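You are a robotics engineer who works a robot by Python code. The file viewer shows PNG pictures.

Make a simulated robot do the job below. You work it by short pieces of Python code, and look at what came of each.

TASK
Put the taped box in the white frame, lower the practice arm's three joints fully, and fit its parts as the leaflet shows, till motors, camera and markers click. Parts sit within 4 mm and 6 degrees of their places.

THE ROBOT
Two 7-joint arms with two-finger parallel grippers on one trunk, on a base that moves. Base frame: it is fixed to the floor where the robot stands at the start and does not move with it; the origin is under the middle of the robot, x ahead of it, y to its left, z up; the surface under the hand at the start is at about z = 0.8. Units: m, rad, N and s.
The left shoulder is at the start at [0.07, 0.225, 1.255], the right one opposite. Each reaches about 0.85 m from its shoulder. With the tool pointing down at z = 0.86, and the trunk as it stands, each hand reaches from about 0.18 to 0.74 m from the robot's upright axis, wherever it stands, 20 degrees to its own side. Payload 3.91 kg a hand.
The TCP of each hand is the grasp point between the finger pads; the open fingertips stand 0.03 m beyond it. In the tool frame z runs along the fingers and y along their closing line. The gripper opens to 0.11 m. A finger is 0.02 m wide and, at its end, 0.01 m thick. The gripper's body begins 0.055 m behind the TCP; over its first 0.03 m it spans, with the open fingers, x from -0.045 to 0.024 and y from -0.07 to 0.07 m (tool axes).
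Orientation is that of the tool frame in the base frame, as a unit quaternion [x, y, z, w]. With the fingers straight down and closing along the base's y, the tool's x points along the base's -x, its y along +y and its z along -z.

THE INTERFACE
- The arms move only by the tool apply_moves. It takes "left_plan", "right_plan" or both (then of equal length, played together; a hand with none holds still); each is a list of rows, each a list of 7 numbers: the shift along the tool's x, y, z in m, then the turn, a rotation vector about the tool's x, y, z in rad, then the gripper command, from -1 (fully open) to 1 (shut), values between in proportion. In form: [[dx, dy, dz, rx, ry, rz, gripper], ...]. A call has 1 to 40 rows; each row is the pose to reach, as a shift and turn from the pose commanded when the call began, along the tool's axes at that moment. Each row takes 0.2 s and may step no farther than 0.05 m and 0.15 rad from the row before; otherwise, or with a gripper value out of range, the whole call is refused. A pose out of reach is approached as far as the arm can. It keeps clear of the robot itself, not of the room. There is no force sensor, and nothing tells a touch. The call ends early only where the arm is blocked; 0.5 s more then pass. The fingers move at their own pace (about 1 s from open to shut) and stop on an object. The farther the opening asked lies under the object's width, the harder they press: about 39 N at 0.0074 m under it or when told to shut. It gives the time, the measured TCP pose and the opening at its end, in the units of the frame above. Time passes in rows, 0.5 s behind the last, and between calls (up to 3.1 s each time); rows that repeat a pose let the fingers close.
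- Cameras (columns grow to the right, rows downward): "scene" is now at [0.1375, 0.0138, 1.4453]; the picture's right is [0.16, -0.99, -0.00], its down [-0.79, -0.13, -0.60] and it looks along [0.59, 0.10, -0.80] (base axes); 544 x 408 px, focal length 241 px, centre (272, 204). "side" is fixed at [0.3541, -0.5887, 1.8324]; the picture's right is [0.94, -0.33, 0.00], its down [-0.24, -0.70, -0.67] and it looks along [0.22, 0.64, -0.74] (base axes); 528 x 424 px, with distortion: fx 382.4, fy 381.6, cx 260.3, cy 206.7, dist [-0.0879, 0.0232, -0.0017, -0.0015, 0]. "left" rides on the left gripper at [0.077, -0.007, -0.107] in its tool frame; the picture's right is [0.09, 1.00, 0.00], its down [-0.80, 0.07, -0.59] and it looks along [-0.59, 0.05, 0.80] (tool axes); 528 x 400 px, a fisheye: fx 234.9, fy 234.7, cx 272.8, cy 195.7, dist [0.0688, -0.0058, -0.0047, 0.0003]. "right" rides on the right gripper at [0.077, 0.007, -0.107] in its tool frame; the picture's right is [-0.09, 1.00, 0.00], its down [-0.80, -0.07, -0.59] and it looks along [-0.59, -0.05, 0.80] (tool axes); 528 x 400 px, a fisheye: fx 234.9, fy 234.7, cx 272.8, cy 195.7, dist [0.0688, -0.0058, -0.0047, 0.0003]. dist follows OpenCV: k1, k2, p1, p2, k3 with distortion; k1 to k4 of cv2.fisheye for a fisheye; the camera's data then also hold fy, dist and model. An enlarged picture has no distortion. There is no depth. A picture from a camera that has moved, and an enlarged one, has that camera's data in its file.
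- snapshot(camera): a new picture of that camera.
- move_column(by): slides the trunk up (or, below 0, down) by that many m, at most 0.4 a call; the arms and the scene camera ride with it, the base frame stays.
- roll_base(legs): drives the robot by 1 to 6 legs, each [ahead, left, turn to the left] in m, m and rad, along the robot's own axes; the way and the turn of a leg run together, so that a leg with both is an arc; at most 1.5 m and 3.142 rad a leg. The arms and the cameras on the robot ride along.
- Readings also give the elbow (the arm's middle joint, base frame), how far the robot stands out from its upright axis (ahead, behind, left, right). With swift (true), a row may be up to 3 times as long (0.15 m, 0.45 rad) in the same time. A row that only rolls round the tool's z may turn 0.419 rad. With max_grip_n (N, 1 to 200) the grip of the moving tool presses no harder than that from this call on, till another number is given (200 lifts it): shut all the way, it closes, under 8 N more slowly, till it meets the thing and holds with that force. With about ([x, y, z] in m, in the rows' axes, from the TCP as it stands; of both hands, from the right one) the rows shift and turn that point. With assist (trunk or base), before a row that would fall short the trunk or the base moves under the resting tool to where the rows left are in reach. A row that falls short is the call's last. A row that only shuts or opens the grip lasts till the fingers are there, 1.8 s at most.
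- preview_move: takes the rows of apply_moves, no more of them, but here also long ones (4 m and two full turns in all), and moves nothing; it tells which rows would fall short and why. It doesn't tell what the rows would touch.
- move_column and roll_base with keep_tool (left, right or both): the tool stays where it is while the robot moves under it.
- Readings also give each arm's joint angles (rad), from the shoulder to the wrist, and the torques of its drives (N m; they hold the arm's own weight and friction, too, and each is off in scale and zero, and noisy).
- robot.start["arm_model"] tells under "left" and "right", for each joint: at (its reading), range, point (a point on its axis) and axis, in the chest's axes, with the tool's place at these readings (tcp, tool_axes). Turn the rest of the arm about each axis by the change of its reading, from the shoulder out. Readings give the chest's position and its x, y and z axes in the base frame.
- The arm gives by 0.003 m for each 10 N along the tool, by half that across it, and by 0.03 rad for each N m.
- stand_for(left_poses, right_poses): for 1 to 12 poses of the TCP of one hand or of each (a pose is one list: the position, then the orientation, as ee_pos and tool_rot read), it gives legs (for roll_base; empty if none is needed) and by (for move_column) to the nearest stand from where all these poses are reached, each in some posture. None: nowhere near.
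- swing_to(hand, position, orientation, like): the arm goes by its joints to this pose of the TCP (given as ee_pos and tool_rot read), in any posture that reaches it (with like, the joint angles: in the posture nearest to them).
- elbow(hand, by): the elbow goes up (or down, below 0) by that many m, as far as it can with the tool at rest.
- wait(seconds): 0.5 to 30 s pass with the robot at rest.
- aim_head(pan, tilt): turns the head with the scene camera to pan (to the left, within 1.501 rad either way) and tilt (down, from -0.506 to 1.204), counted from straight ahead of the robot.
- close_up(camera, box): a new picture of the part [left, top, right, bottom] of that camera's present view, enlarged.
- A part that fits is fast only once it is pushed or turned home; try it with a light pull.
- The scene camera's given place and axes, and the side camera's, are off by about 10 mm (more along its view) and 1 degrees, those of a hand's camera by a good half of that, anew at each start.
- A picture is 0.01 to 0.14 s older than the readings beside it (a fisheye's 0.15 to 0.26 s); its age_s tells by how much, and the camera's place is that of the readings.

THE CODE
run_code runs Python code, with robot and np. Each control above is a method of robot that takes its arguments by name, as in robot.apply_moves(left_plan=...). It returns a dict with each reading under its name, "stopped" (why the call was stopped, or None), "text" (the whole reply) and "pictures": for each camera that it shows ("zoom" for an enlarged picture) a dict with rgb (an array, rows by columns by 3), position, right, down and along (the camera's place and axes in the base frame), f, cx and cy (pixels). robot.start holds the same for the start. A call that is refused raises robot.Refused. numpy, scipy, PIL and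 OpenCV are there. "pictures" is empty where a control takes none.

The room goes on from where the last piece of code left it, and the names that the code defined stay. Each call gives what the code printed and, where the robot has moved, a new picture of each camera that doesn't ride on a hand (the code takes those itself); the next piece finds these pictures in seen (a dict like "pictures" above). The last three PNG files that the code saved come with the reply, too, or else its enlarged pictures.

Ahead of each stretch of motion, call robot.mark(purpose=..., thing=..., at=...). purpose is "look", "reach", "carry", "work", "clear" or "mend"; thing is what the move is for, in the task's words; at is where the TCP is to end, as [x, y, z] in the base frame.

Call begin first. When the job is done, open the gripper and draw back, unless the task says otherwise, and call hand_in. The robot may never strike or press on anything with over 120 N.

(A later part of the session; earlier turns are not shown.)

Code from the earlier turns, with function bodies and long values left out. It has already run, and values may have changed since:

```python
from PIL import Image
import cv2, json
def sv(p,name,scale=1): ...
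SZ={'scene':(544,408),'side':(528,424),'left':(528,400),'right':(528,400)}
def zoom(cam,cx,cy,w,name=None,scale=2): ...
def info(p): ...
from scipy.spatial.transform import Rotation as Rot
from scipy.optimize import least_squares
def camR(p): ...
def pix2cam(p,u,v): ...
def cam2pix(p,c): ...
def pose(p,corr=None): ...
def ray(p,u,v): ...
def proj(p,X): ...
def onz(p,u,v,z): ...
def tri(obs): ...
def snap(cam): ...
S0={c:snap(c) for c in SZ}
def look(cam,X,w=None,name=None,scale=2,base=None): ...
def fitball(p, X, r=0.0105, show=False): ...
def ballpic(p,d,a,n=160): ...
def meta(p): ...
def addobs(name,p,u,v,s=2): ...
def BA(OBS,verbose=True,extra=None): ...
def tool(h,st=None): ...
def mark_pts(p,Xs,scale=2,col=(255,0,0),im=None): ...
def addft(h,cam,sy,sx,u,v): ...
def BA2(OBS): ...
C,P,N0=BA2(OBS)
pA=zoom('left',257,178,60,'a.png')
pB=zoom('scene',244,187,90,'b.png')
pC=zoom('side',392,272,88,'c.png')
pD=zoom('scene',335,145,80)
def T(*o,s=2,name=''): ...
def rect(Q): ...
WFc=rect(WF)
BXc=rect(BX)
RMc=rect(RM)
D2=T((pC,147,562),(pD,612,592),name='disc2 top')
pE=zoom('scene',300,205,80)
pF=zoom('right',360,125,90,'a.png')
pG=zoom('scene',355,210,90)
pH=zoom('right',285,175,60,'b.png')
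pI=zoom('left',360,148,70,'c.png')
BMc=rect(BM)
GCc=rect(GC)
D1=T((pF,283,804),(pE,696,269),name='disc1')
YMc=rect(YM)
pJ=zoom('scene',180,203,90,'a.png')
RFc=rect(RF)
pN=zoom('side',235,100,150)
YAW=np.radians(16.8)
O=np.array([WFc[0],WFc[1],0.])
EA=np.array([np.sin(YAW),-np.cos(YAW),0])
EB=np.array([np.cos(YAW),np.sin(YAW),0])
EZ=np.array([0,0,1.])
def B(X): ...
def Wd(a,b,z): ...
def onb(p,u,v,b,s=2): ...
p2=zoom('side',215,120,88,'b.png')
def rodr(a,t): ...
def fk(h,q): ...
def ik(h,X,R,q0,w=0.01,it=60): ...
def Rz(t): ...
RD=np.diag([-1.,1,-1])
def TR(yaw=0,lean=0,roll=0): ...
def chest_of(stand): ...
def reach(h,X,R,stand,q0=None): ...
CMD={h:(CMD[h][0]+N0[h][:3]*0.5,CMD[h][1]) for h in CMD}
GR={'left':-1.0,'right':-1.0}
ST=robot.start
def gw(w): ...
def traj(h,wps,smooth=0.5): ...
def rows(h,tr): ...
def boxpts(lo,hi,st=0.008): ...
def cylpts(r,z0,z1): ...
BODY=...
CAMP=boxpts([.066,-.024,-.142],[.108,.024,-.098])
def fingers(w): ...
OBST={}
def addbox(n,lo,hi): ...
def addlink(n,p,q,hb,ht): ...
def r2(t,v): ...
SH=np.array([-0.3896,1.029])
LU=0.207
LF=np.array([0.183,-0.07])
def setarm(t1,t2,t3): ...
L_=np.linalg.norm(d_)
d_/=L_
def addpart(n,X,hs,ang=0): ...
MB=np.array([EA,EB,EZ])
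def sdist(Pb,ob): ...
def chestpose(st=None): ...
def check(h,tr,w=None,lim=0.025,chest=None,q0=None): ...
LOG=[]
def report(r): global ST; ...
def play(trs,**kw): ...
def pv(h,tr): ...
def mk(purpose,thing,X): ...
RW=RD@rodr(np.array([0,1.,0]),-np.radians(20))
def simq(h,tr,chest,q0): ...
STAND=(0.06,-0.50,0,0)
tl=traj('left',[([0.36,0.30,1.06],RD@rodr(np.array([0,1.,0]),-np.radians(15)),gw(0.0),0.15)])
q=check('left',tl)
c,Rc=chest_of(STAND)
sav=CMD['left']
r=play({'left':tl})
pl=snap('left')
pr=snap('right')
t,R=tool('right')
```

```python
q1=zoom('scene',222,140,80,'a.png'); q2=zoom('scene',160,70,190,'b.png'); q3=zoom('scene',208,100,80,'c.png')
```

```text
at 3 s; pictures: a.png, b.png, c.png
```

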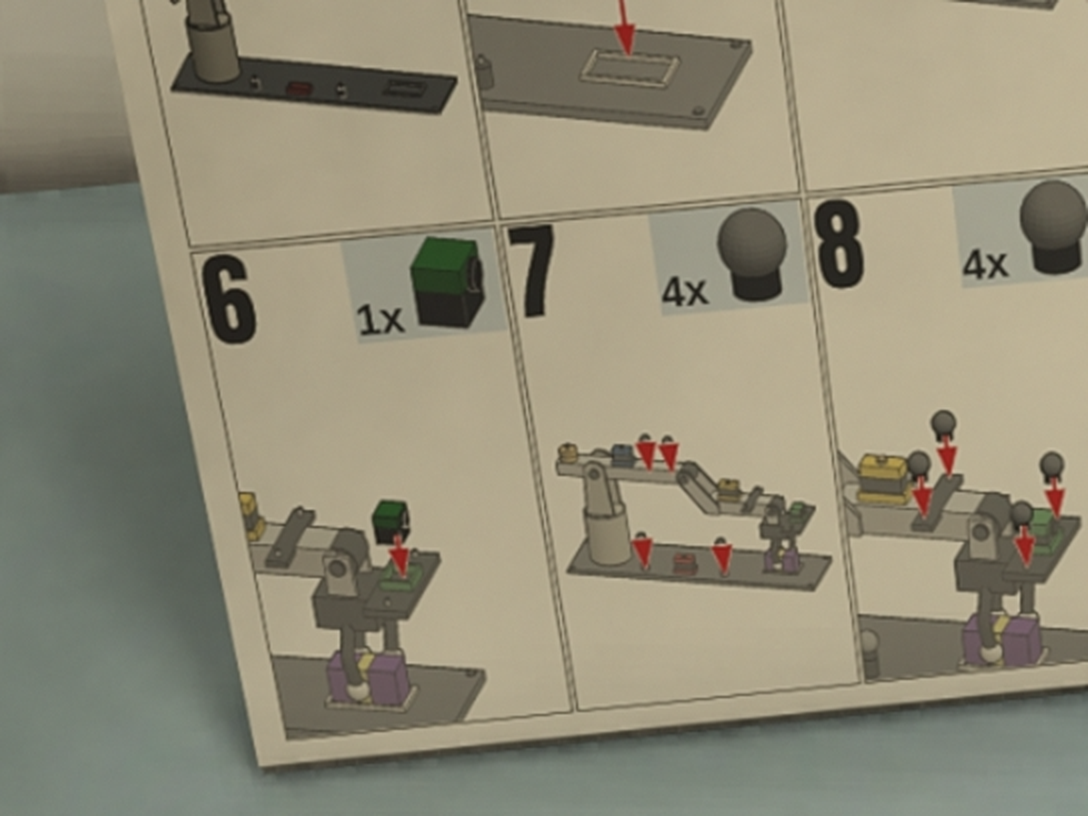

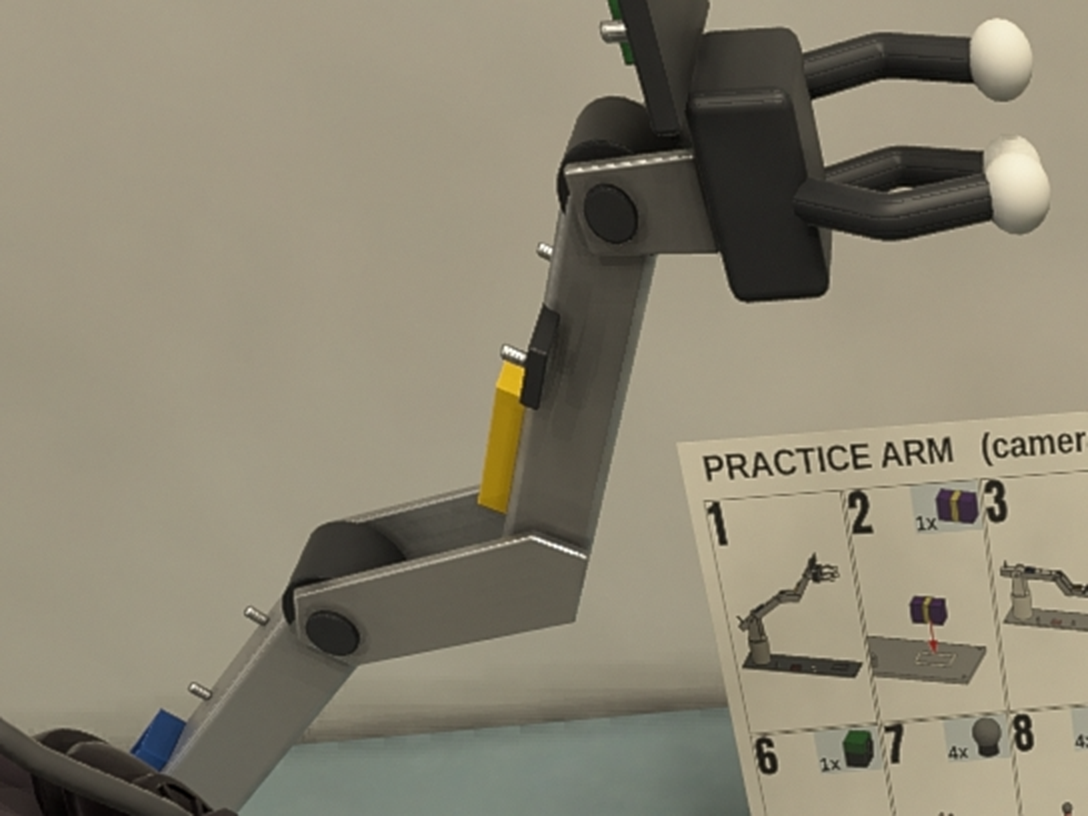

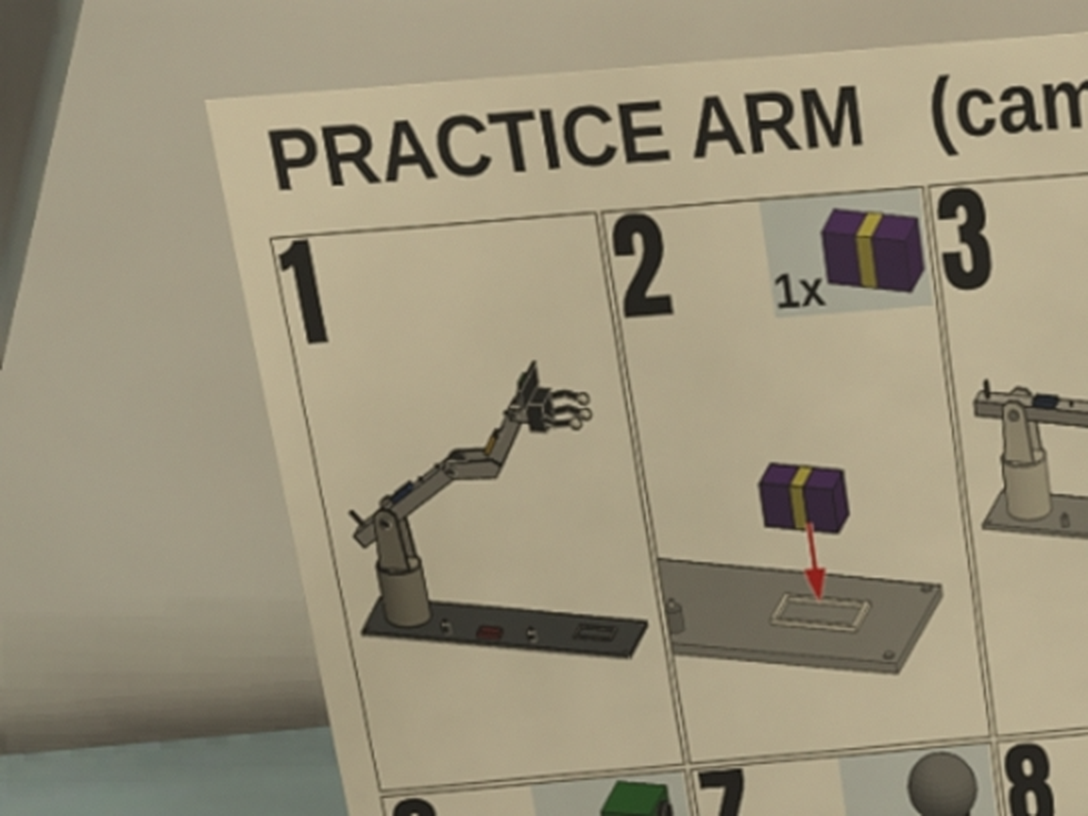

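```python
# exact mounts (camera in tool frame) from the start calibration
MOUNT={}
for h in('left','right'):
    tt,RR=tool(h,robot.start); tt=tt+N0[h][:3]; RR=Rot.from_rotvec(N0[h][3:]).as_matrix()@RR
    t,R=pose(S0[h]); MOUNT[h]=(RR.T@(t-tt),RR.T@R); print(h,MOUNT[h][0])
_pose0=pose
def pose(p,corr=None):
    if corr is None and 'POSE' in p: return p['POSE']
    return _pose0(p,corr)
def projs(p,X):
    t,R=pose(p); c=(X-t)@R
    return np.stack([p['f']*c[:,0]/c[:,2]+p['cx'],p['f']*c[:,1]/c[:,2]+p['cy']],1)
def seg(a,b,n=14,m=0.1):
    a=np.array(a,float);b=np.array(b,float); s=np.linspace(m,1-m,n)[:,None]
    return a+(b-a)*s,np.tile((b-a)/np.linalg.norm(b-a),(n,1))
def cat(L): return (np.vstack([l[0] for l in L]),np.vstack([l[1] for l in L]))
def m_box(hx,hy,z0,z1,bands=(),bev=0.):
    def f(c):
        vis={'+x':c[0]>hx,'-x':c[0]<-hx,'+y':c[1]>hy,'-y':c[1]<-hy,'t':c[2]>z1}; L=[]
        for s,k in((1,'+'),(-1,'-')):
            if vis[k+'x'] or vis['t']: L.append(seg([s*(hx-bev),-hy,z1-bev],[s*(hx-bev),hy,z1-bev]))
            if vis[k+'y'] or vis['t']: L.append(seg([-hx,s*(hy-bev),z1-bev],[hx,s*(hy-bev),z1-bev]))
            for z in (z0+bev,)+tuple(bands):
                if vis[k+'x']: L.append(seg([s*(hx-bev),-hy,z],[s*(hx-bev),hy,z]))
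                if vis[k+'y']: L.append(seg([-hx,s*(hy-bev),z],[hx,s*(hy-bev),z]))
            for s2,k2 in((1,'+'),(-1,'-')):
                if vis[k+'x'] or vis[k2+'y']: L.append(seg([s*(hx-bev),s2*(hy-bev),z0],[s*(hx-bev),s2*(hy-bev),z1]))
        return cat(L)
    return f
def m_frame(hx,hy,w,hgt):
    def f(c):
        L=[]
        for ax,ay in((hx,hy),(hx+w,hy+w)):
            for s in(1,-1):
                L.append(seg([s*ax,-ay,0],[s*ax,ay,0],10)); L.append(seg([-ax,s*ay,0],[ax,s*ay,0],16))
        ax,ay=hx+w,hy+w
        for s in(1,-1):
            if s*c[0]>ax: L.append(seg([s*ax,-ay,-hgt],[s*ax,ay,-hgt],10))
            if s*c[1]>ay: L.append(seg([-ax,s*ay,-hgt],[ax,s*ay,-hgt],16))
        return cat(L)
    return f
def circ(r,z,a0=0,a1=2*np.pi,n=36):
    t=np.linspace(a0,a1,n); return np.stack([r*np.cos(t),r*np.sin(t),0*t+z],1),np.stack([-np.sin(t),np.cos(t),0*t],1)
def m_cyl(r,z0,z1,top='all',bottom=True,sides=True):
    def f(c):
        a=np.arctan2(c[1],c[0]); da=np.arccos(min(0.99,r/max(1e-6,np.hypot(c[0],c[1])))); L=[]
        if top=='all': L.append(circ(r,z1))
        elif top=='far': L.append(circ(r,z1,a+da,a+2*np.pi-da,16))
        if bottom: L.append(circ(r,z0,a-da,a+da,18))
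        if sides:
            for s in(1,-1): x,y=r*np.cos(a+s*da),r*np.sin(a+s*da); L.append(seg([x,y,z0],[x,y,z1],10))
        return cat(L)
    return f
def m_ball(r):
    def f(c):
        D=np.linalg.norm(c); d=c/D; e1=np.cross(d,[0.3,0.5,0.1]);e1/=np.linalg.norm(e1);e2=np.cross(d,e1); t=np.linspace(0,2*np.pi,64,endpoint=False)[:,None]
        return d*r*r/D+r*np.sqrt(1-(r/D)**2)*(np.cos(t)*e1+np.sin(t)*e2),-np.sin(t)*e1+np.cos(t)*e2
    return f
def m_sum(*ms): return lambda c: cat([m(c) for m in ms])
def grads(p):
    if '_g' not in p:
        L=np.log(p['rgb'].astype('f4')+25); m=L.mean(-1,keepdims=True); L=m+2.0*(L-m)
        L=cv2.GaussianBlur(L,(0,0),1.0); p['_g']=(cv2.Sobel(L,-1,1,0,scale=1/8),cv2.Sobel(L,-1,0,1,scale=1/8))
    return p['_g']
def gnorm(p,U,N):
    gx,gy=grads(p); sh=U.shape[:-1]; u=(U[...,0]-.5).astype('f4').reshape(sh[0],-1); v=(U[...,1]-.5).astype('f4').reshape(sh[0],-1)
    a=cv2.remap(gx,u,v,cv2.INTER_LINEAR); b=cv2.remap(gy,u,v,cv2.INTER_LINEAR)
    return np.sqrt(((a*N[:,0,None,None]+b*N[:,1,None,None])**2).mean(-1)).reshape(sh)
def hidden(cam,X,occ):
    hid=np.zeros(len(X),bool)
    for c,hs,R in occ:
        o=(cam-c)@R; d=(X-cam)@R; d=np.where(np.abs(d)<1e-9,1e-9,d)
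        t1=(-hs-o)/d;t2=(hs-o)/d; tn=np.minimum(t1,t2).max(1); tf=np.maximum(t1,t2).min(1)
        hid|=(tn<tf)&(tn<0.997)&(tf>0)
    return hid
def samples(p,model,X,R,occ):
    t,_=pose(p); Q,Tn=model(R.T@(t-X)); W=X+Q@R.T; U=projs(p,W); D=projs(p,W+1e-4*Tn@R.T)-U
    D/=np.linalg.norm(D,axis=1)[:,None]+1e-12; H,Wd_=p['rgb'].shape[:2]
    ok=(U[:,0]>3)&(U[:,0]<Wd_-3)&(U[:,1]>3)&(U[:,1]<H-3)&~hidden(t,W,occ)
    return Q[ok],U[ok],np.stack([-D[ok,1],D[ok,0]],1)
def coarse(p,model,X,R,occ,rng):
    Q,U,N=samples(p,model,X,R,occ); t,Rc=pose(p); z=((X-t)@Rc)[2]; k=p['f']/z; n=rng*k
    s=np.linspace(-n,n,int(min(2*n,90))+1); G=np.stack(np.meshgrid(s,s),-1).reshape(-1,2)
    sc=np.sqrt(np.minimum(gnorm(p,U[:,None]+G[None],N),0.12)).mean(0); g=G[np.argmax(sc)]
    return Rc@np.array([g[0]/k,g[1]/k,0])
def edgefit(pics,model,X,R,sig=(.003,.003,.003,0,0,.05),occ=(),rng=0.003,thr=0.006):
    if isinstance(pics,dict): pics=[pics]
    X0=np.array(X,float); sig=np.maximum(np.array(sig,float),1e-6); x=np.zeros(6)
    if rng:
        A=[];b=[]
        for p in pics:
            d=coarse(p,model,X0,R,occ,rng); v=X0-pose(p)[0]; v/=np.linalg.norm(v); M=np.eye(3)-np.outer(v,v); A.append(M/2e-4);b.append(M@d/2e-4)
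        x[:3]=np.linalg.lstsq(np.vstack(A+[np.diag(1/sig[:3])]),np.concatenate(b+[np.zeros(3)]),rcond=None)[0]
    for n in (7,5,3,2.5):
        Xc=X0+x[:3]; Rc=Rot.from_rotvec(x[3:]).as_matrix()@R; dat=[]
        for p in pics:
            Q,U,N=samples(p,model,Xc,Rc,occ); s=np.arange(-n,n+.01,0.25); Tn=np.stack([N[:,1],-N[:,0]],1)
            G=np.mean([gnorm(p,(U+k*Tn)[:,None]+s[None,:,None]*N[:,None],N) for k in(-1.5,0,1.5)],0)
            j=np.argmax(G*np.exp(-(s/n)**2*0.4),1); g=G[np.arange(len(j)),j]; ok=(g>thr)&(j>0)&(j<len(s)-1)
            dat.append((p,Q[ok],(U+s[j][:,None]*N)[ok],N[ok],np.minimum(1,g[ok]/0.03)**.5,len(ok)))
        def f(x,raw=False):
            Rr=Rot.from_rotvec(x[3:]).as_matrix()@R
            e=np.concatenate([((projs(p,X0+x[:3]+Q@Rr.T)-U)*N).sum(1)*(1 if raw else w) for p,Q,U,N,w,_ in dat])
            if raw: return e
            return np.r_[np.sign(e)*np.sqrt(np.log1p((e/1.0)**2))/2.0,x/sig]
        s_=least_squares(f,x,x_scale=sig); x=s_.x
    e=f(x,True); cov=np.linalg.inv(s_.jac.T@s_.jac)
    return X0+x[:3],Rot.from_rotvec(x[3:]).as_matrix()@R,dict(inl=round(float((np.abs(e)<1.5).sum()/max(1,sum(d[5] for d in dat))),2),n=len(e),sd=(np.sqrt(np.diag(cov))*1000).round(2))
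def overlay(p,items,scale=2,occ=()):
    im=np.array(Image.fromarray(p['rgb']).resize((int(p['rgb'].shape[1]*scale),int(p['rgb'].shape[0]*scale)),Image.LANCZOS))
    for i,(model,X,R) in enumerate(items):
        for u,v in samples(p,model,X,R,occ)[1]*scale-.5: cv2.circle(im,(int(round(u)),int(round(v))),1,[(255,0,255),(0,255,255),(0,255,0)][i%3],-1)
    return im
def save(ims,name):
    if not isinstance(ims,list): ims=[ims]
    H=max(i.shape[0] for i in ims); Image.fromarray(np.hstack([np.pad(i,((0,H-i.shape[0]),(0,0),(0,0))) for i in ims])).save(name)
RB=np.array([EA,EB,EZ]).T
def yawof(R): v=RB.T@R[:,0]; return round(float(np.degrees(np.arctan2(v[1],v[0]))),2)
MWF=m_frame(.0347,.0185,.004,.004); MRF=m_frame(.0206,.0106,.003,.009)
X,R,i=edgefit([pA,pB],MWF,WFc,RB); print(B(X),yawof(R),i); WFp=(X,R); o1=overlay(pA,[(MWF,X,R)],1)
X,R,i=edgefit([pI,pJ],MRF,RFc,RB); print(B(X),yawof(R),i); RFp=(X,R); o2=overlay(pI,[(MRF,X,R)],2)
MBOX=m_box(.0325,.016,0,.0385); X,R,i=edgefit([pC,pD],MBOX,BXc-[0,0,.0385],Rz(np.radians(11.5))@RB); print(B(X),yawof(R),i); BOXp=(X,R); o3=overlay(pC,[(MBOX,X,R)],2)
save(o1,'a.png');save(o2,'b.png');save(o3,'c.png')
```

```text
left [ 0.083  -0.0084 -0.113 ]
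right [ 0.0726  0.0054 -0.1063]
[-0.0002 -0.001   0.8157] -0.06 {'inl': 0.93, 'n': 260, 'sd': array([0.34, 0.09, 0.52, 0.  , 0.  , 4.2 ])}
[-0.2097 -0.0395  0.8193] -0.14 {'inl': 1.0, 'n': 260, 'sd': array([0.28, 0.26, 0.56, 0.  , 0.  , 6.33])}
[0.4117 0.1836 0.7999] 11.37 {'inl': 0.91, 'n': 249, 'sd': array([0.23, 0.12, 0.26, 0.  , 0.  , 6.31])}
at 3 s; pictures: a.png, b.png, c.png
```

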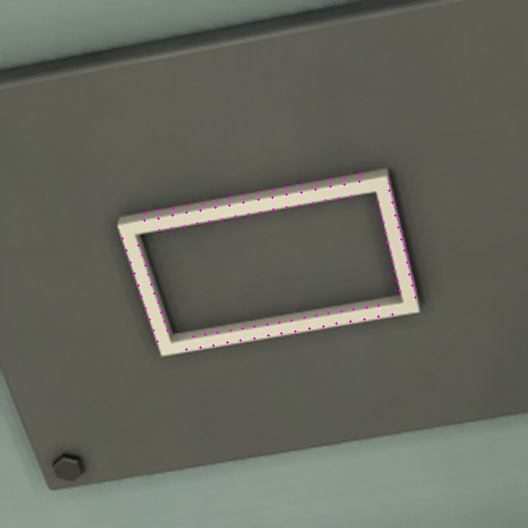

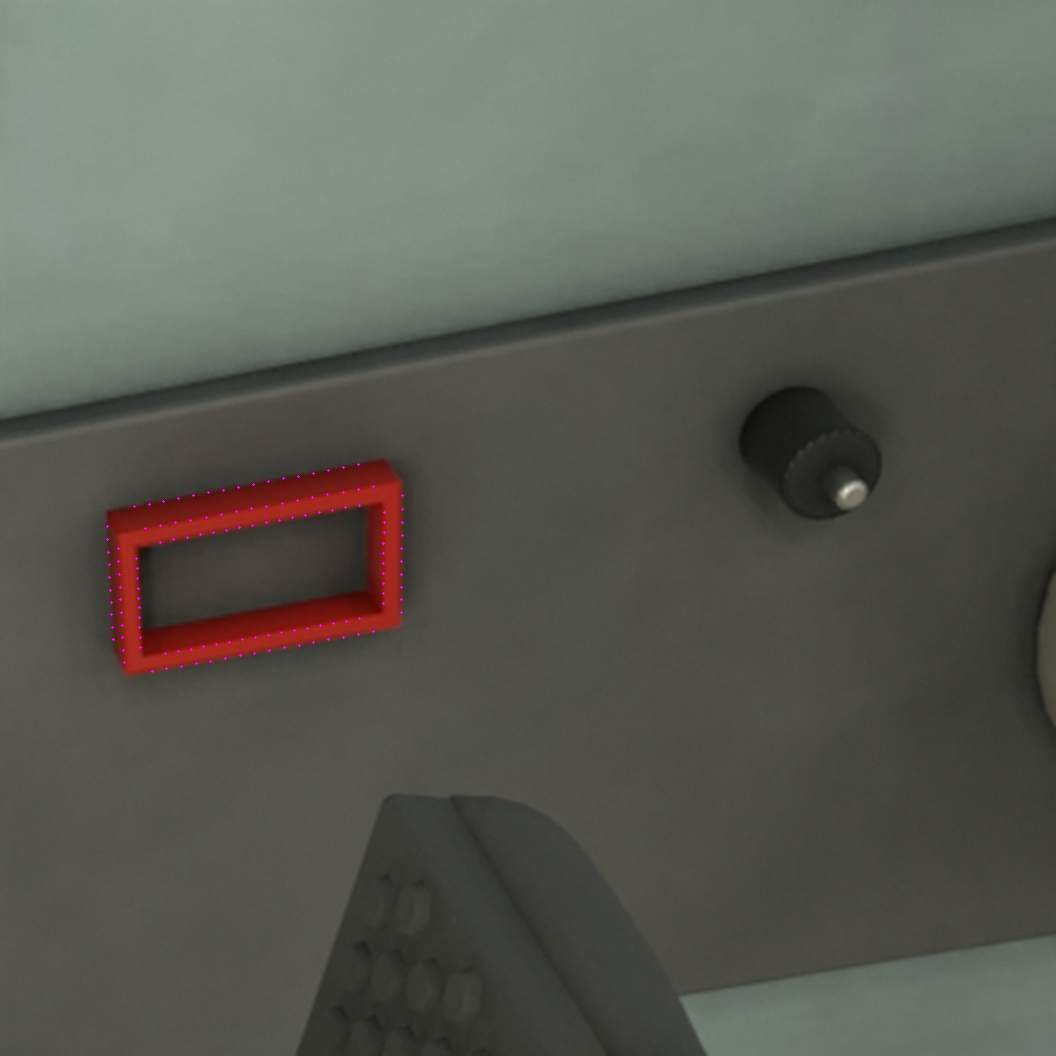

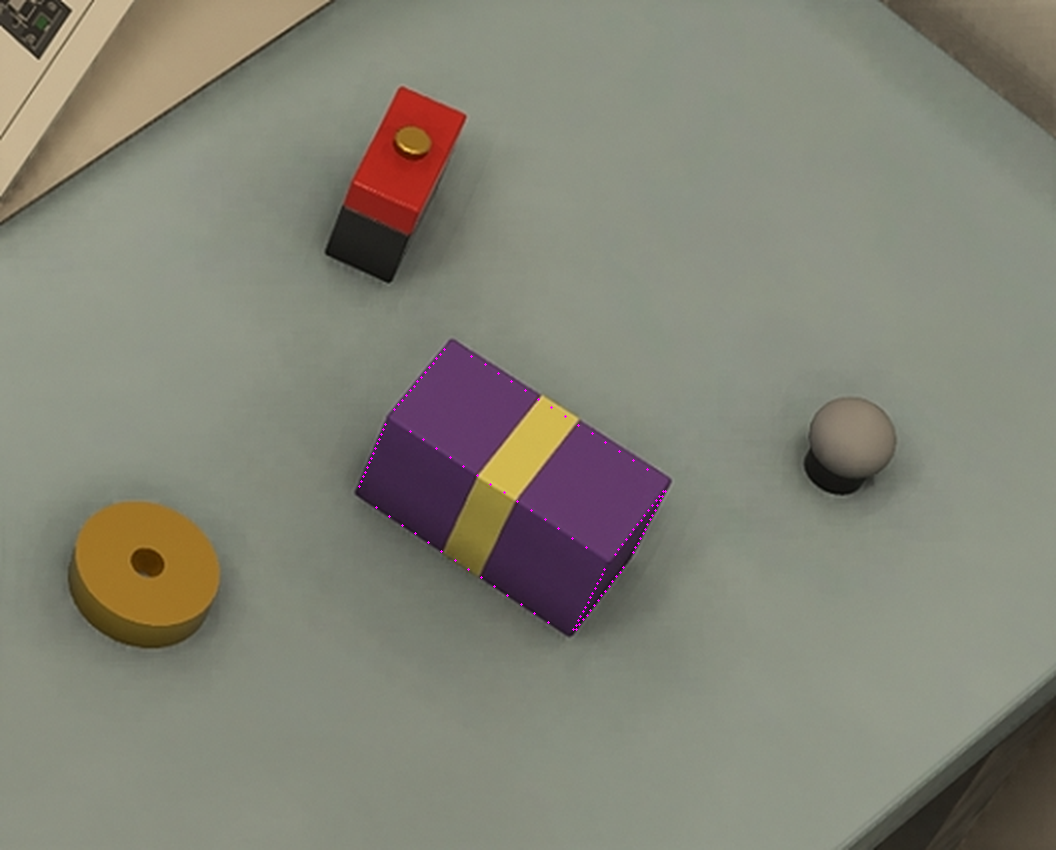

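```python
def grads(p):
    if '_g' not in p:
        L=p['rgb'].astype('f4'); m=L.mean(-1,keepdims=True); L=m+2.0*(L-m)
        L=cv2.GaussianBlur(L,(0,0),1.0); nm=(cv2.GaussianBlur(m[...,0],(0,0),12)+25)[...,None]
        p['_g']=(cv2.Sobel(L,-1,1,0,scale=1/8)/nm,cv2.Sobel(L,-1,0,1,scale=1/8)/nm)
    return p['_g']
for p in (pA,pB,pC,pD,pI,pJ): p.pop('_g',None)
MWF=m_frame(.0347,.0185,.004,.0035)
X,R,i=edgefit([pA,pB],MWF,WFc,RB); print(B(X),yawof(R),i); WFp=(X,R)
X,R,i=edgefit([pI,pJ],MRF,RFc,RB); print(B(X),yawof(R),i); RFp=(X,R)
def goto(a,b,hd,**kw):
    x,y,th=ST['robot x, y, heading']; T_=Wd(a,b,0); dth=YAW+np.radians(hd)-th
    d=Rz(-th-dth/2)@np.array([T_[0]-x,T_[1]-y,0])/np.sinc(dth/2/np.pi)
    print('leg',d[:2],dth)
    r=robot.roll_base(legs=[[float(d[0]),float(d[1]),float(dth)]],**kw); after_base(r); return r
def after_base(r):
    for h in CMD: CMD[h]=tool(h,r)
    report(r); x,y,th=r['robot x, y, heading']; print('base',B([x,y,0]),np.degrees(th-YAW),r['chest position'])
    if r['stopped']: print(r['text'])
mk('reach','taped box',BXc)
r=goto(0.06,-0.50,0)
```

```text
[-0.0002 -0.001   0.8158] -0.06 {'inl': 0.88, 'n': 252, 'sd': array([0.34, 0.09, 0.52, 0.  , 0.  , 4.33])}
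[-0.2097 -0.0395  0.8191] -0.06 {'inl': 1.0, 'n': 260, 'sd': array([0.27, 0.25, 0.55, 0.  , 0.  , 6.25])}
leg [ 0.174  -0.0294] 0.2932153143350474
t=4.9 stop=None
 left bench[-0.24   -0.1401  1.0604] err_mm[0. 0. 0.] rot_mrad[0. 0. 0.] w=0.0000
 right bench[ 0.2451 -0.0209  1.2148] err_mm[0. 0. 0.] rot_mrad[0. 0. 0.] w=0.1099
base [ 0.0651 -0.5004  0.    ] -0.18422394120612892 [0.1837, -0.0005, 1.2581]
at 5 s; pictures: scene, side
```

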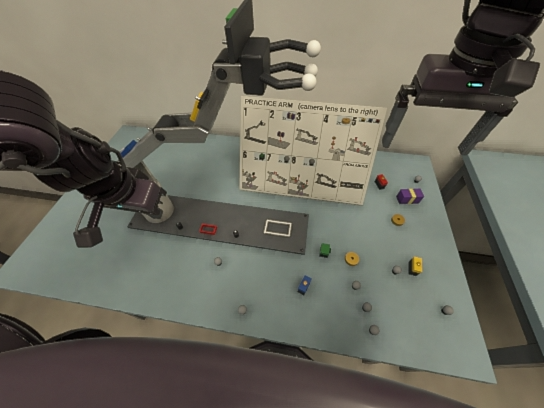

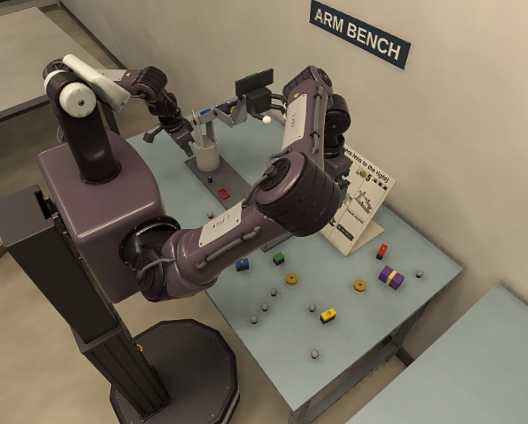

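```python
MBALL=m_ball(0.0109)
LM={k:(MBALL,P[k].copy(),RB,0.02) for k in P if k[0]=='m'}
def gripocc(h,tp,w,pad=0.001):
    t,R=tp; L=[]
    for s in(-1,1):
        L.append((t+R@[0,s*(w/2+.0055),.019],np.array([.0097,.0055,.011])+pad,R)); L.append((t+R@[0,s*(w/2+.008),-.026],np.array([.0105,.008,.034])+pad,R))
    L.append((t+R@[0,0,-.081],np.array([.024,.06,.026])+pad,R)); return L
def armocc(h,st=None):
    st=st or ST; t,R=tool(h,st); L=gripocc(h,(t,R),st[h+'_grip_width'],0.004)
    c,Rc=chestpose(st); ps=c+fk(h,st[h+'_joint angles'])[2]@Rc.T
    for a,b,r in((t-R[:,2]*.1,ps[5]-R[:,2]*.04,.05),(ps[3],ps[4],.06),(ps[1],ps[3],.07)):
        d=b-a;n=np.linalg.norm(d);d/=n;e=np.cross(d,[.1,.9,.2]);e/=np.linalg.norm(e); L.append(((a+b)/2,np.array([n/2+.02,r,r]),np.array([d,e,np.cross(d,e)]).T))
    L.append((t+R@[.07,0,-.118],np.array([.04,.022,.022]),R)); return L
OFF=np.zeros(6)  # map = reading + OFF (shift, turn about O)
def tomap(t,R): Q=Rot.from_rotvec(OFF[3:]).as_matrix(); return O+Q@(t-O)+OFF[:3],Q@R
def frommap(t,R): Q=Rot.from_rotvec(OFF[3:]).as_matrix(); return O+Q.T@(t-OFF[:3]-O),Q.T@R
class View:
    def __init__(s,cam):
        s.cam=cam; s.base=snap(cam); s.pics=[]
        if cam=='side': s.set(_pose0(s.base))
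        elif cam=='scene': s.set(tomap(*_pose0(s.base)))
        else:
            t1,R1=_pose0(s.base); t,R=tool(cam); t2,R2=t+R@MOUNT[cam][0],R@MOUNT[cam][1]
            s.set(tomap((t1+t2)/2,Rot.from_matrix([R1,R2]).mean().as_matrix()))
        s.P0=s.P
    def set(s,P_):
        s.P=P_
        for p in s.pics+[s.base]: p['POSE']=P_
    def tool(s):
        R=s.P[1]@MOUNT[s.cam][1].T; return s.P[0]-R@MOUNT[s.cam][0],R
    def occ(s):
        if s.cam in MOUNT: return gripocc(s.cam,s.tool(),ST[s.cam+'_grip_width'])+armocc('left' if s.cam=='right' else 'right')
        return armocc('left')+armocc('right')
    def sees(s,X):
        c=s.P[1].T@(X-s.P[0]); u,v=proj(s.base,X); W,H=SZ[s.cam]
        if c[2]<0.5*np.linalg.norm(c) or not(12<u<W-12 and 12<v<H-12): return False
        occ=s.occ()+[(O+RB@o[0],o[1],RB@o[2]) for n,o in OBST.items() if n in('pedestal','leaflet','cheeks')]
        if s.cam=='scene' and v>335: return False
        return not hidden(s.P[0],X[None],occ)[0]
    def at(s,X,rad=0.03,name=None,scale=2):
        u,v=proj(s.base,X); w=max(2*rad/np.linalg.norm(X-s.P[0])*s.base['f']*1.1,SZ[s.cam][0]/6 if s.cam in('scene','side') else 56)
        p=zoom(s.cam,u,v,min(w,390),name,scale); p['POSE']=s.P; s.pics.append(p); return p
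    def loc(s,names=None,sig=(.0012,.003),rng=0.004,verbose=True,mininl=0.55):
        obs=[]; occ=s.occ(); s.lm={}
        for n in (names or LM):
            if n not in LM: continue
            model,X,R,rad=LM[n]
            if not s.sees(X): continue
            p=s.at(X,rad)
            try: X2,_,i=edgefit(p,model,X,R,sig=(.003,.003,.003,0,0,0.002),occ=occ,rng=rng)
            except Exception as e: continue
            s.lm[n]=(p,X2,i)
            if i['inl']>=mininl and i['n']>=25: c=s.P[1].T@(X2-s.P[0]); obs.append((n,X,c/np.linalg.norm(c),i['inl']))
        t0,R0=s.P0
        def f(x,raw=False):
            R=Rot.from_rotvec(x[3:]).as_matrix()@R0; E=[]
            for n,X,d,_ in obs: c=R.T@(X-t0-x[:3]); E.append(c-d*np.linalg.norm(c))
            if raw: return E
            E=np.ravel(E)/2e-4
            return np.r_[np.sign(E)*np.sqrt(4*np.log1p(E**2/4)),x[:3]/sig[0],x[3:]/sig[1]]
        x=np.zeros(6)
        if obs:
            x=least_squares(lambda x:np.r_[np.ravel(f(x,True))/5e-4,x[:3]/sig[0],x[3:]/sig[1]],x,x_scale=1e-3).x
            x=least_squares(f,x,x_scale=1e-3).x
        s.set((t0+x[:3],Rot.from_rotvec(x[3:]).as_matrix()@R0))
        if verbose: print(s.cam,'loc',(MB@x[:3]*1000).round(2),(MB@x[3:]*1000).round(1),{o[0]:float(round(np.linalg.norm(e)*1000,2)) for o,e in zip(obs,f(x,True))})
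        return s
vs=View('scene').loc(sig=(.005,.01),rng=0.012); vr=View('right').loc(sig=(.005,.01),rng=0.012); vl=View('left').loc(sig=(.005,.01),rng=0.012); vd=View('side').loc()
for v in (vr,vl): print(v.cam,(MB@(v.tool()[0]-tool(v.cam)[0])*1000).round(2))
pw=vs.at(WFc); prf=vs.at(RFc)
X,R,i=edgefit([pA,pB,pw],MWF,WFc,RB); print(B(X),yawof(R),i); WFp=(X,R)
X,R,i=edgefit([pI,pJ,prf],MRF,RFc,RB); print(B(X),yawof(R),i); RFp=(X,R)
save(overlay(pw,[(MWF,*WFp)]),'a.png')
pe=vs.at(Wd(-.2,0,1.17),0.1,'b.png'); pwr=vs.at(Wd(-.05,0,1.29),0.08,'c.png')
```

```text
scene loc [-0.57  0.01 -0.37] [-0.8 -1.1 -0.2] {'m1': 0.09, 'm2': 0.06, 'm3': 0.04, 'm4': 0.09, 'm5': 0.09, 'm6': 0.03, 'm7': 0.12, 'm8': 0.09}
right loc [ 0.18 -3.99  0.76] [ 2.9 -1.  -0.5] {'m2': 0.03, 'm3': 0.05, 'm6': 0.1, 'm7': 0.09, 'm8': 0.09}
left loc [ 0.16 -1.67 -0.18] [-1.7 -1.1 -1.3] {'m2': 0.0, 'm8': 0.0}
side loc [-0.12 -0.32 -0.31] [ 0.2 -0.3  0.2] {'m3': 0.07, 'm4': 0.09, 'm5': 0.12, 'm6': 0.1, 'm7': 0.12, 'm8': 0.05}
right [-0.35 -3.68  0.77]
left [ 1.   -1.52  0.53]
[-0.0001 -0.0008  0.8154] -0.09 {'inl': 0.87, 'n': 375, 'sd': array([0.27, 0.08, 0.42, 0.  , 0.  , 3.91])}
[-0.2096 -0.0397  0.8192] -0.07 {'inl': 1.0, 'n': 390, 'sd': array([0.24, 0.24, 0.5 , 0.  , 0.  , 5.6 ])}
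at 5 s; pictures: a.png, b.png, c.png
```

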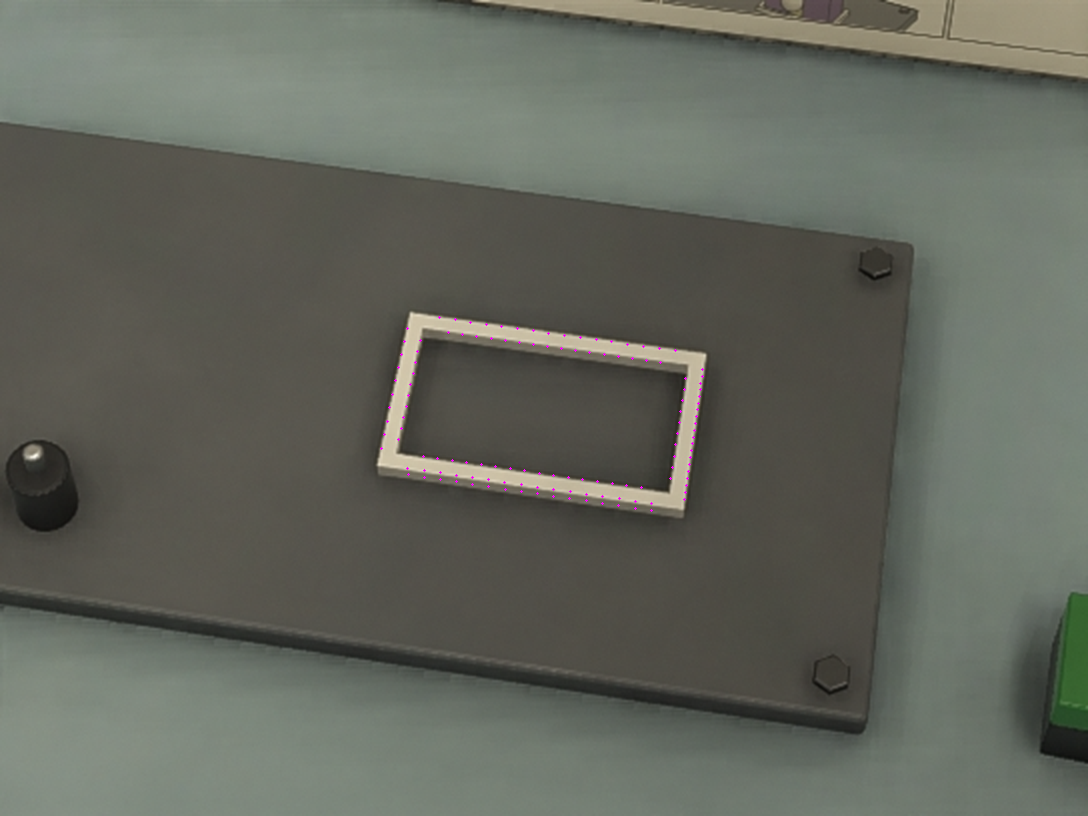

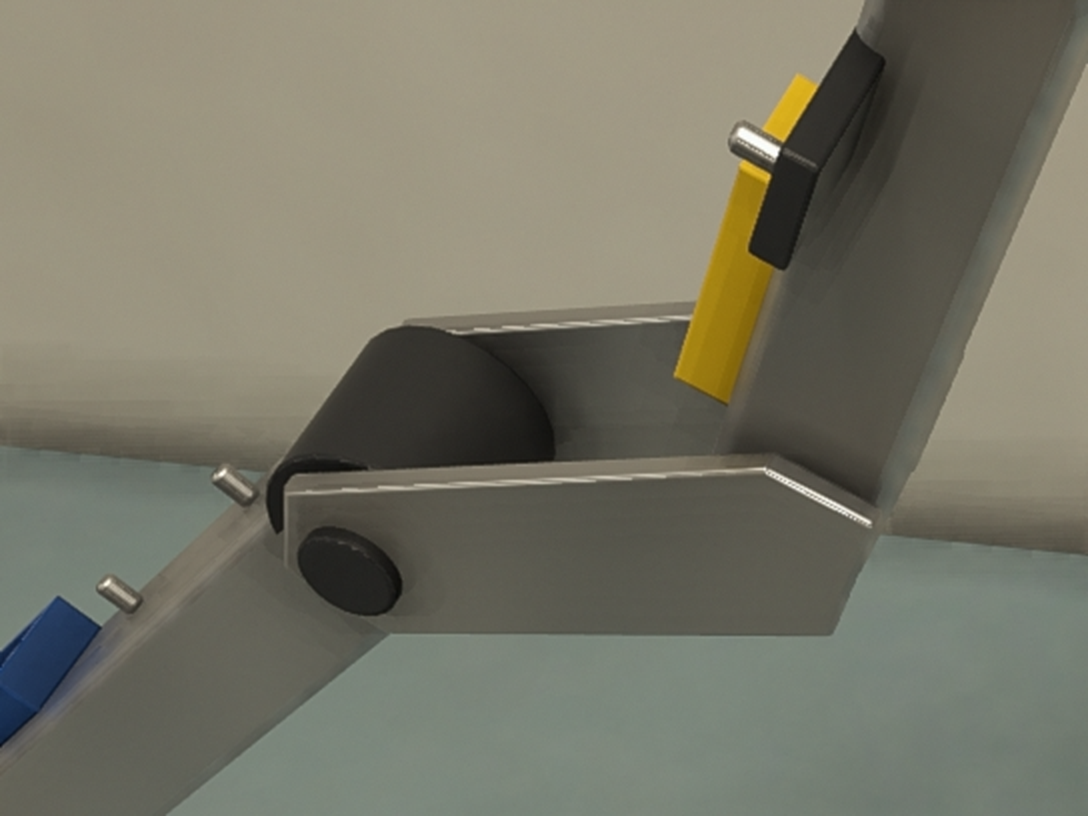

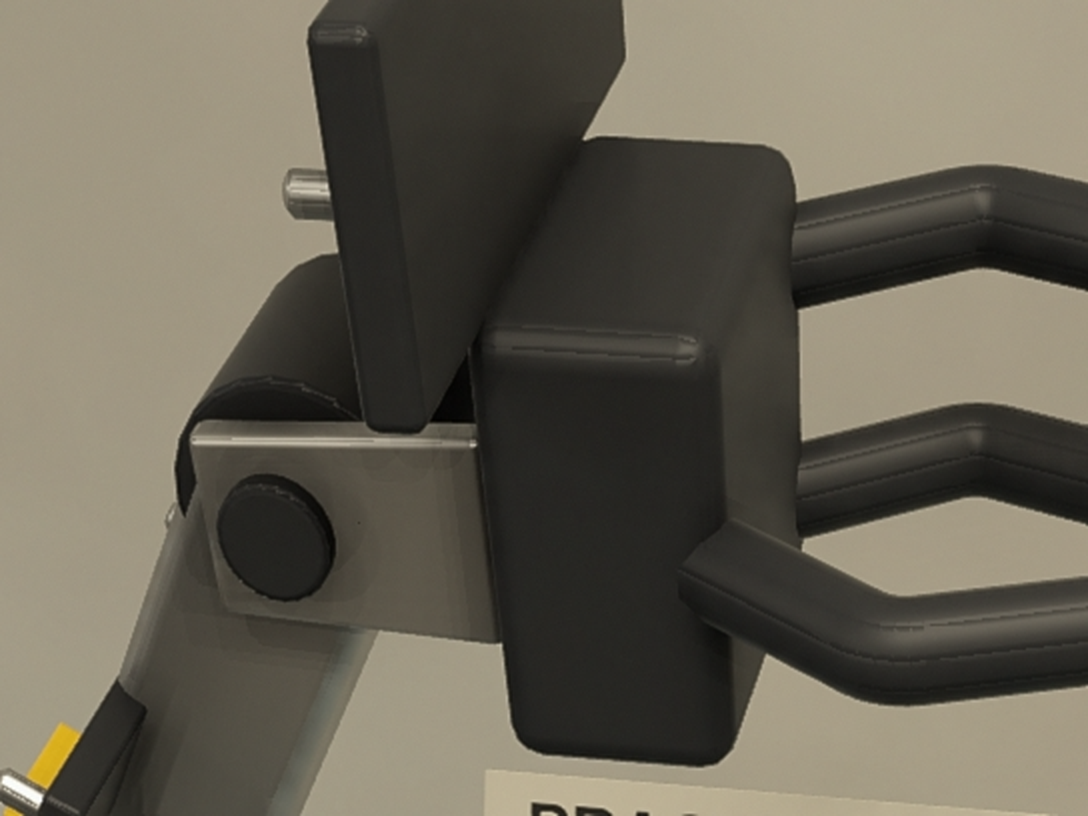

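```python
Ec=B(T((pe,349,574),(p2,530,350),name='elbow')); Wc=B(T((pwr,274,542),(p2,825,165),name='wrist')); print(Ec,Wc)
print('barrel rim top',onb(pe,330,457,-.019),onb(pe,266,503,-.019),'wrist rim',onb(pwr,270,377,-.019),onb(pwr,175,470,-.019))
print('plate top near',onb(pwr,311,25,-.06),onb(pwr,370,25,-.06),onb(pwr,370,432,-.06), B(T((pwr,370,27),(pN,535,301))),B(T((pwr,422,430),(pN,541,405))))
print('pins',onb(pe,218,474,0),onb(pe,102,584,0))
LM['wf']=(MWF,*WFp,0.05); LM['rf']=(MRF,*RFp,0.035)
X,R,i=edgefit([pC,pD,vs.at(BXc,0.05)],MBOX,BOXp[0],BOXp[1]); print(B(X),yawof(R),i); BOXp=(X,R)
for h,v in (('right',vr),('left',vl)):
    t,R=tool(h); CMD[h]=((v.tool()[0]+t)/2,Rot.from_matrix([R,v.tool()[1]]).mean().as_matrix())
Rb=TR(yawof(BOXp[1]),20)
gbox=BOXp[0]+[0,0,0.023]-Rb[:,2]*0.018     # TCP at the grasp
hov=gbox-Rb[:,2]*0.035+[0,0,0.025]
tr=traj('right',[(hov-Rb[:,2]*0.05+[0,0,0.03],Rb,gw(0.095),0.22),(hov,None,None,0.12)]); check('right',tr); pv('right',tr)
```

```text
elbow [0.5448 0.4131 1.1526] [0.0, 0.0]
wrist [0.5889 0.27   1.2829] [0.58, 0.58]
[-0.2312 -0.0292  1.1526] [-0.0815 -0.0284  1.2829]
barrel rim top [-0.2322 -0.019   1.17  ] [-0.2497 -0.019   1.1581] wrist rim [-0.0818 -0.019   1.3003] [-0.0979 -0.019   1.2874]
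 [0.5699 0.2306 1.3545] [1.09, 1.09]
 [0.5697 0.2303 1.3138] [0.52, 0.52]
plate top near [-0.0545 -0.06    1.3541] [-0.048  -0.06    1.3544] [-0.0546 -0.06    1.3134] [-0.0492 -0.058   1.3545] [-0.049  -0.0583  1.3138]
pins [-0.2735 -0.      1.1476] [-0.3129 -0.      1.1167]
[0.4116 0.1837 0.7997] 11.21 {'inl': 0.91, 'n': 377, 'sd': array([0.2 , 0.09, 0.22, 0.  , 0.  , 4.79])}
right 14 rows; ik err 0.0002 q [ 1.74  0.62 -2.45  1.08 -0.57  0.32  2.06] {}
every row is in reach
at 5 s; pictures: scene, side, 127_zoom.png
```

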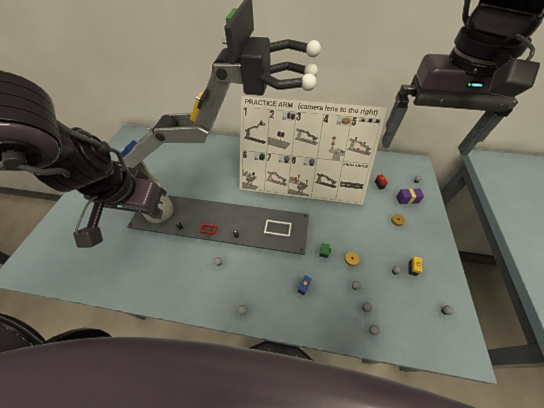

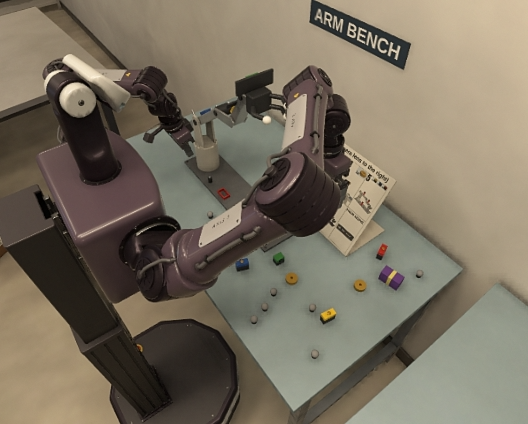

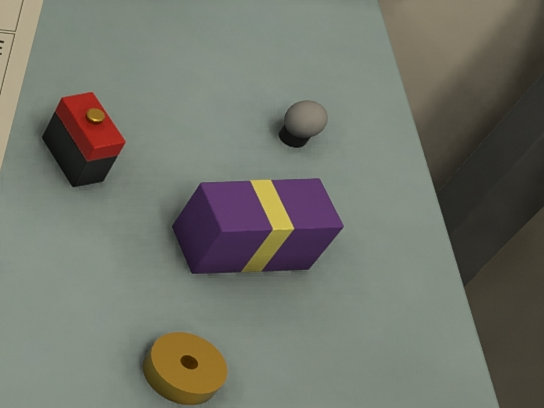

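```python
MMOT=m_box(.0195,.0095,0,.0345,bands=(.0235,),bev=.0003)
MCAM=m_box(.0115,.0145,0,.0285,bands=(.017,),bev=.0003)
MDISC=m_sum(m_cyl(.019,0,.0115),lambda c:circ(.0044,.0115,n=16))
def RY(a): return Rz(np.radians(a))@RB
for n,model,X,a,pics in [('red',MMOT,RMc,111.7,[pC,pD]),('blue',MMOT,BMc,70.4,[pE,pF]),('yellow',MMOT,YMc,81.7,[pG,pH]),('green',MCAM,GCc,-4,[pE,pF]),('D1',MDISC,D1,0,[pE,pF]),('D2',MDISC,D2,0,[pC,pD])]:
    X=np.array([X[0],X[1],.8003]); pics=pics+[v.at(X) for v in(vs,vd,vr) if v.sees(X+[0,0,.02])]
    X,R,i=edgefit(pics,model,X,RY(a),sig=(.002,.002,.001,0,0,.05 if n[0]!='D' else 0),rng=0.001); LM[n]=(model,X,R,0.035); print(n,B(X),yawof(R),i['inl'],len(pics))
LM['box']=(MBOX,*BOXp,0.05)
mk('reach','taped box',gbox)
r=play({'right':tr})
v=View('right').loc(); print((MB@(v.tool()[0]-CMD['right'][0])*1000).round(2),(MB@Rot.from_matrix(v.tool()[1]@CMD['right'][1].T).as_rotvec()*1000).round(1))
p=v.at(BOXp[0]+[0,0,.02],0.075); save(overlay(p,[LM[n][:3] for n in('box','m8','red')],occ=v.occ()),'a.png')
```

```text
red [0.325  0.2354 0.7995] 112.92 0.88 5
blue [ 0.0962 -0.1631  0.8006] 69.63 0.7 3
yellow [ 0.3882 -0.0622  0.8003] 81.65 0.71 5
green [ 0.1434 -0.0531  0.7998] -3.47 0.67 4
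D1 [ 0.2228 -0.062   0.7994] 0.0 0.96 5
D2 [0.3683 0.0931 0.7995] 0.0 0.97 5
t=8.4 stop=None
 left bench[-0.2376 -0.1407  1.0629] err_mm[1.9 0.1 2.2] rot_mrad[3. 2. 1.] w=0.0000
 right bench[0.4179 0.1679 0.8972] err_mm[ 2.8  2.1 -0.3] rot_mrad[ 3.  5. -4.] w=0.0949
right loc [-0.   -0.68 -0.35] [-1.3  0.4 -1.4] {'m8': 0.07, 'box': 0.07}
[ 2.62  0.98 -0.62] [ 0.6  5.5 -4.9]
at 8 s; pictures: scene, side, a.png
```

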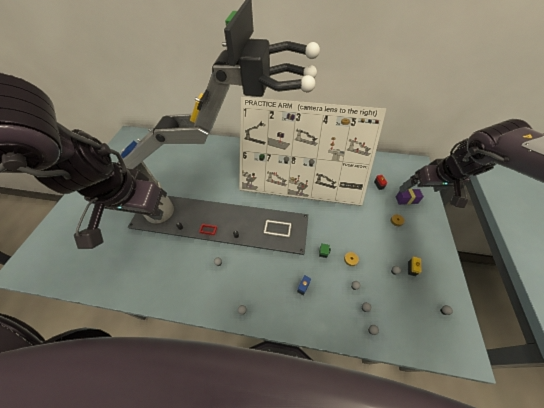

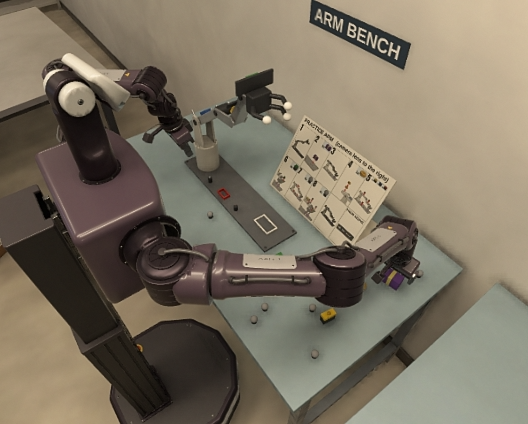

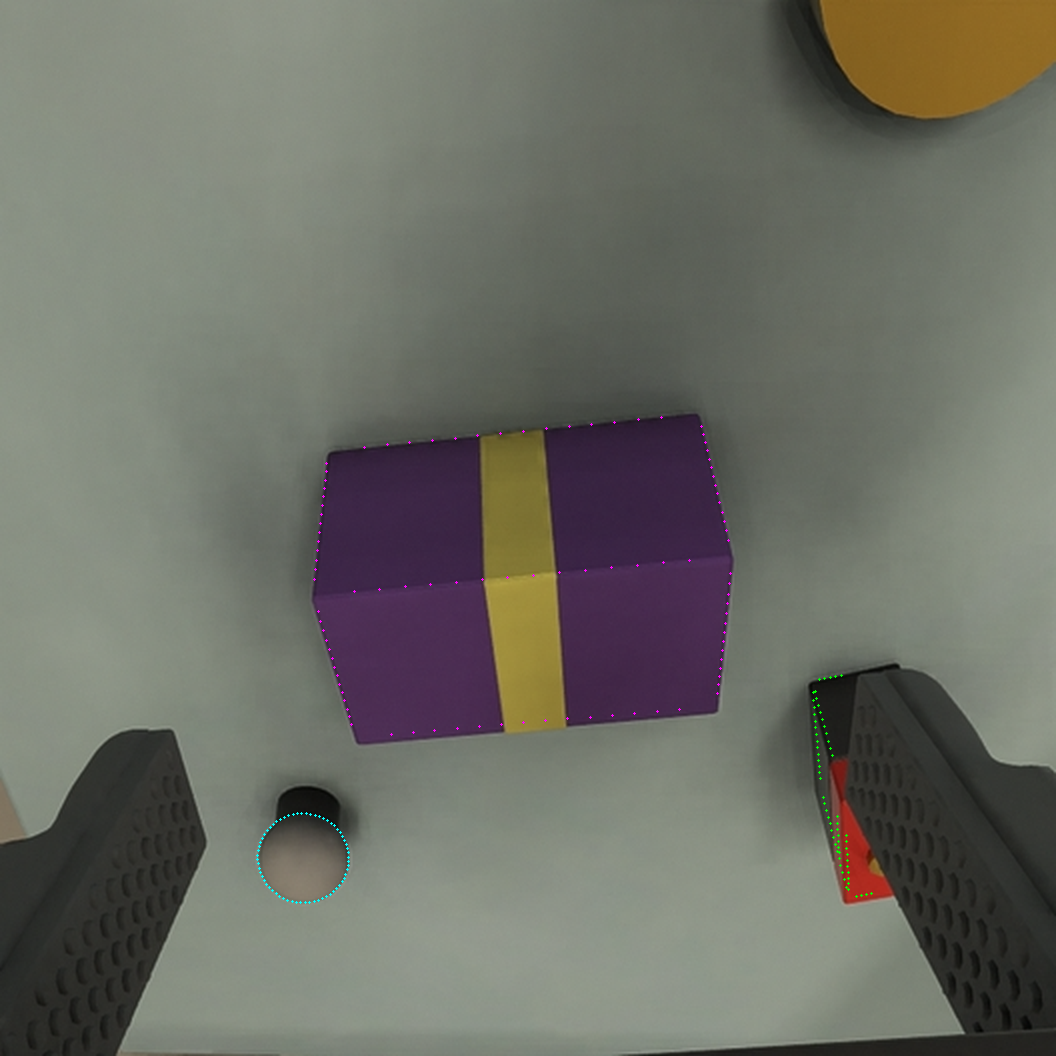

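```python
def sync(h,v,wr=0.7):
    t,R=v.tool(); d=Rot.from_matrix(R@CMD[h][1].T).as_rotvec()
    print('sync',h,(MB@(t-CMD[h][0])*1000).round(2),(MB@d*1000).round(1))
    CMD[h]=(t.copy(),Rot.from_rotvec(d*wr).as_matrix()@CMD[h][1])
def chain(h,*parts):
    "parts: lists of waypoints (smooth stretches) or a grip value (a row of its own)"
    sav=(CMD[h],GR[h]); out=[]
    for pt in parts:
        if isinstance(pt,(int,float)): out.append((CMD[h][0],CMD[h][1],float(pt)))
        else: out+=traj(h,pt)
        CMD[h]=(out[-1][0],out[-1][1]); GR[h]=out[-1][2]
    CMD[h],GR[h]=sav; return out
sync('right',v)
tr=chain('right',[(gbox-Rb[:,2]*0.015+[0,0,.012],Rb,gw(0.085),0.1),(gbox,None,gw(0.08),0.07)],1.0)
check('right',tr,w=0.065); 
r=play({'right':tr},max_grip_n=15)
v=View('right').loc(names=['m8','red','D2']); p=v.at(BOXp[0]+[0,0,.02],0.06)
MBOX=m_box(.0328,.0165,0,.0395,bev=.0003)
X,R,i=edgefit(p,MBOX,BOXp[0],BOXp[1],sig=(.002,.002,.0003,0,0,.03),occ=v.occ()); print(B(X),yawof(R),i)
t,Rt=v.tool(); HELD=(Rt.T@(X-t),Rt.T@R); print(HELD[0]); save(overlay(p,[(MBOX,X,R)],occ=v.occ()),'a.png')
```

```text
sync right [ 2.62  0.98 -0.62] [ 0.6  5.5 -4.9]
right 7 rows; ik err 0.0002 q [ 1.45  0.57 -2.13  0.79 -0.67  0.27  1.84] {'fing-box': (-0.0001, 6), 'fing-table': (0.0075, 5)}
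t=12.1 stop=None
 left bench[-0.2377 -0.1407  1.0628] err_mm[1.8 0.2 2.1] rot_mrad[3. 2. 1.] w=0.0000
 right bench[0.4123 0.1752 0.8406] err_mm[-0.5 -2.4  1. ] rot_mrad[-1. -5.  5.] w=0.0646
right loc [0.13 0.68 0.05] [ 0.5 -0.1 -0.3] {'D2': 0.02}
[0.4103 0.1832 0.7998] 11.3 {'inl': 0.79, 'n': 61, 'sd': array([0.23, 0.15, 0.19, 0.  , 0.  , 9.53])}
[0.0067 0.0001 0.0399]
at 12 s; pictures: scene, side, a.png
```

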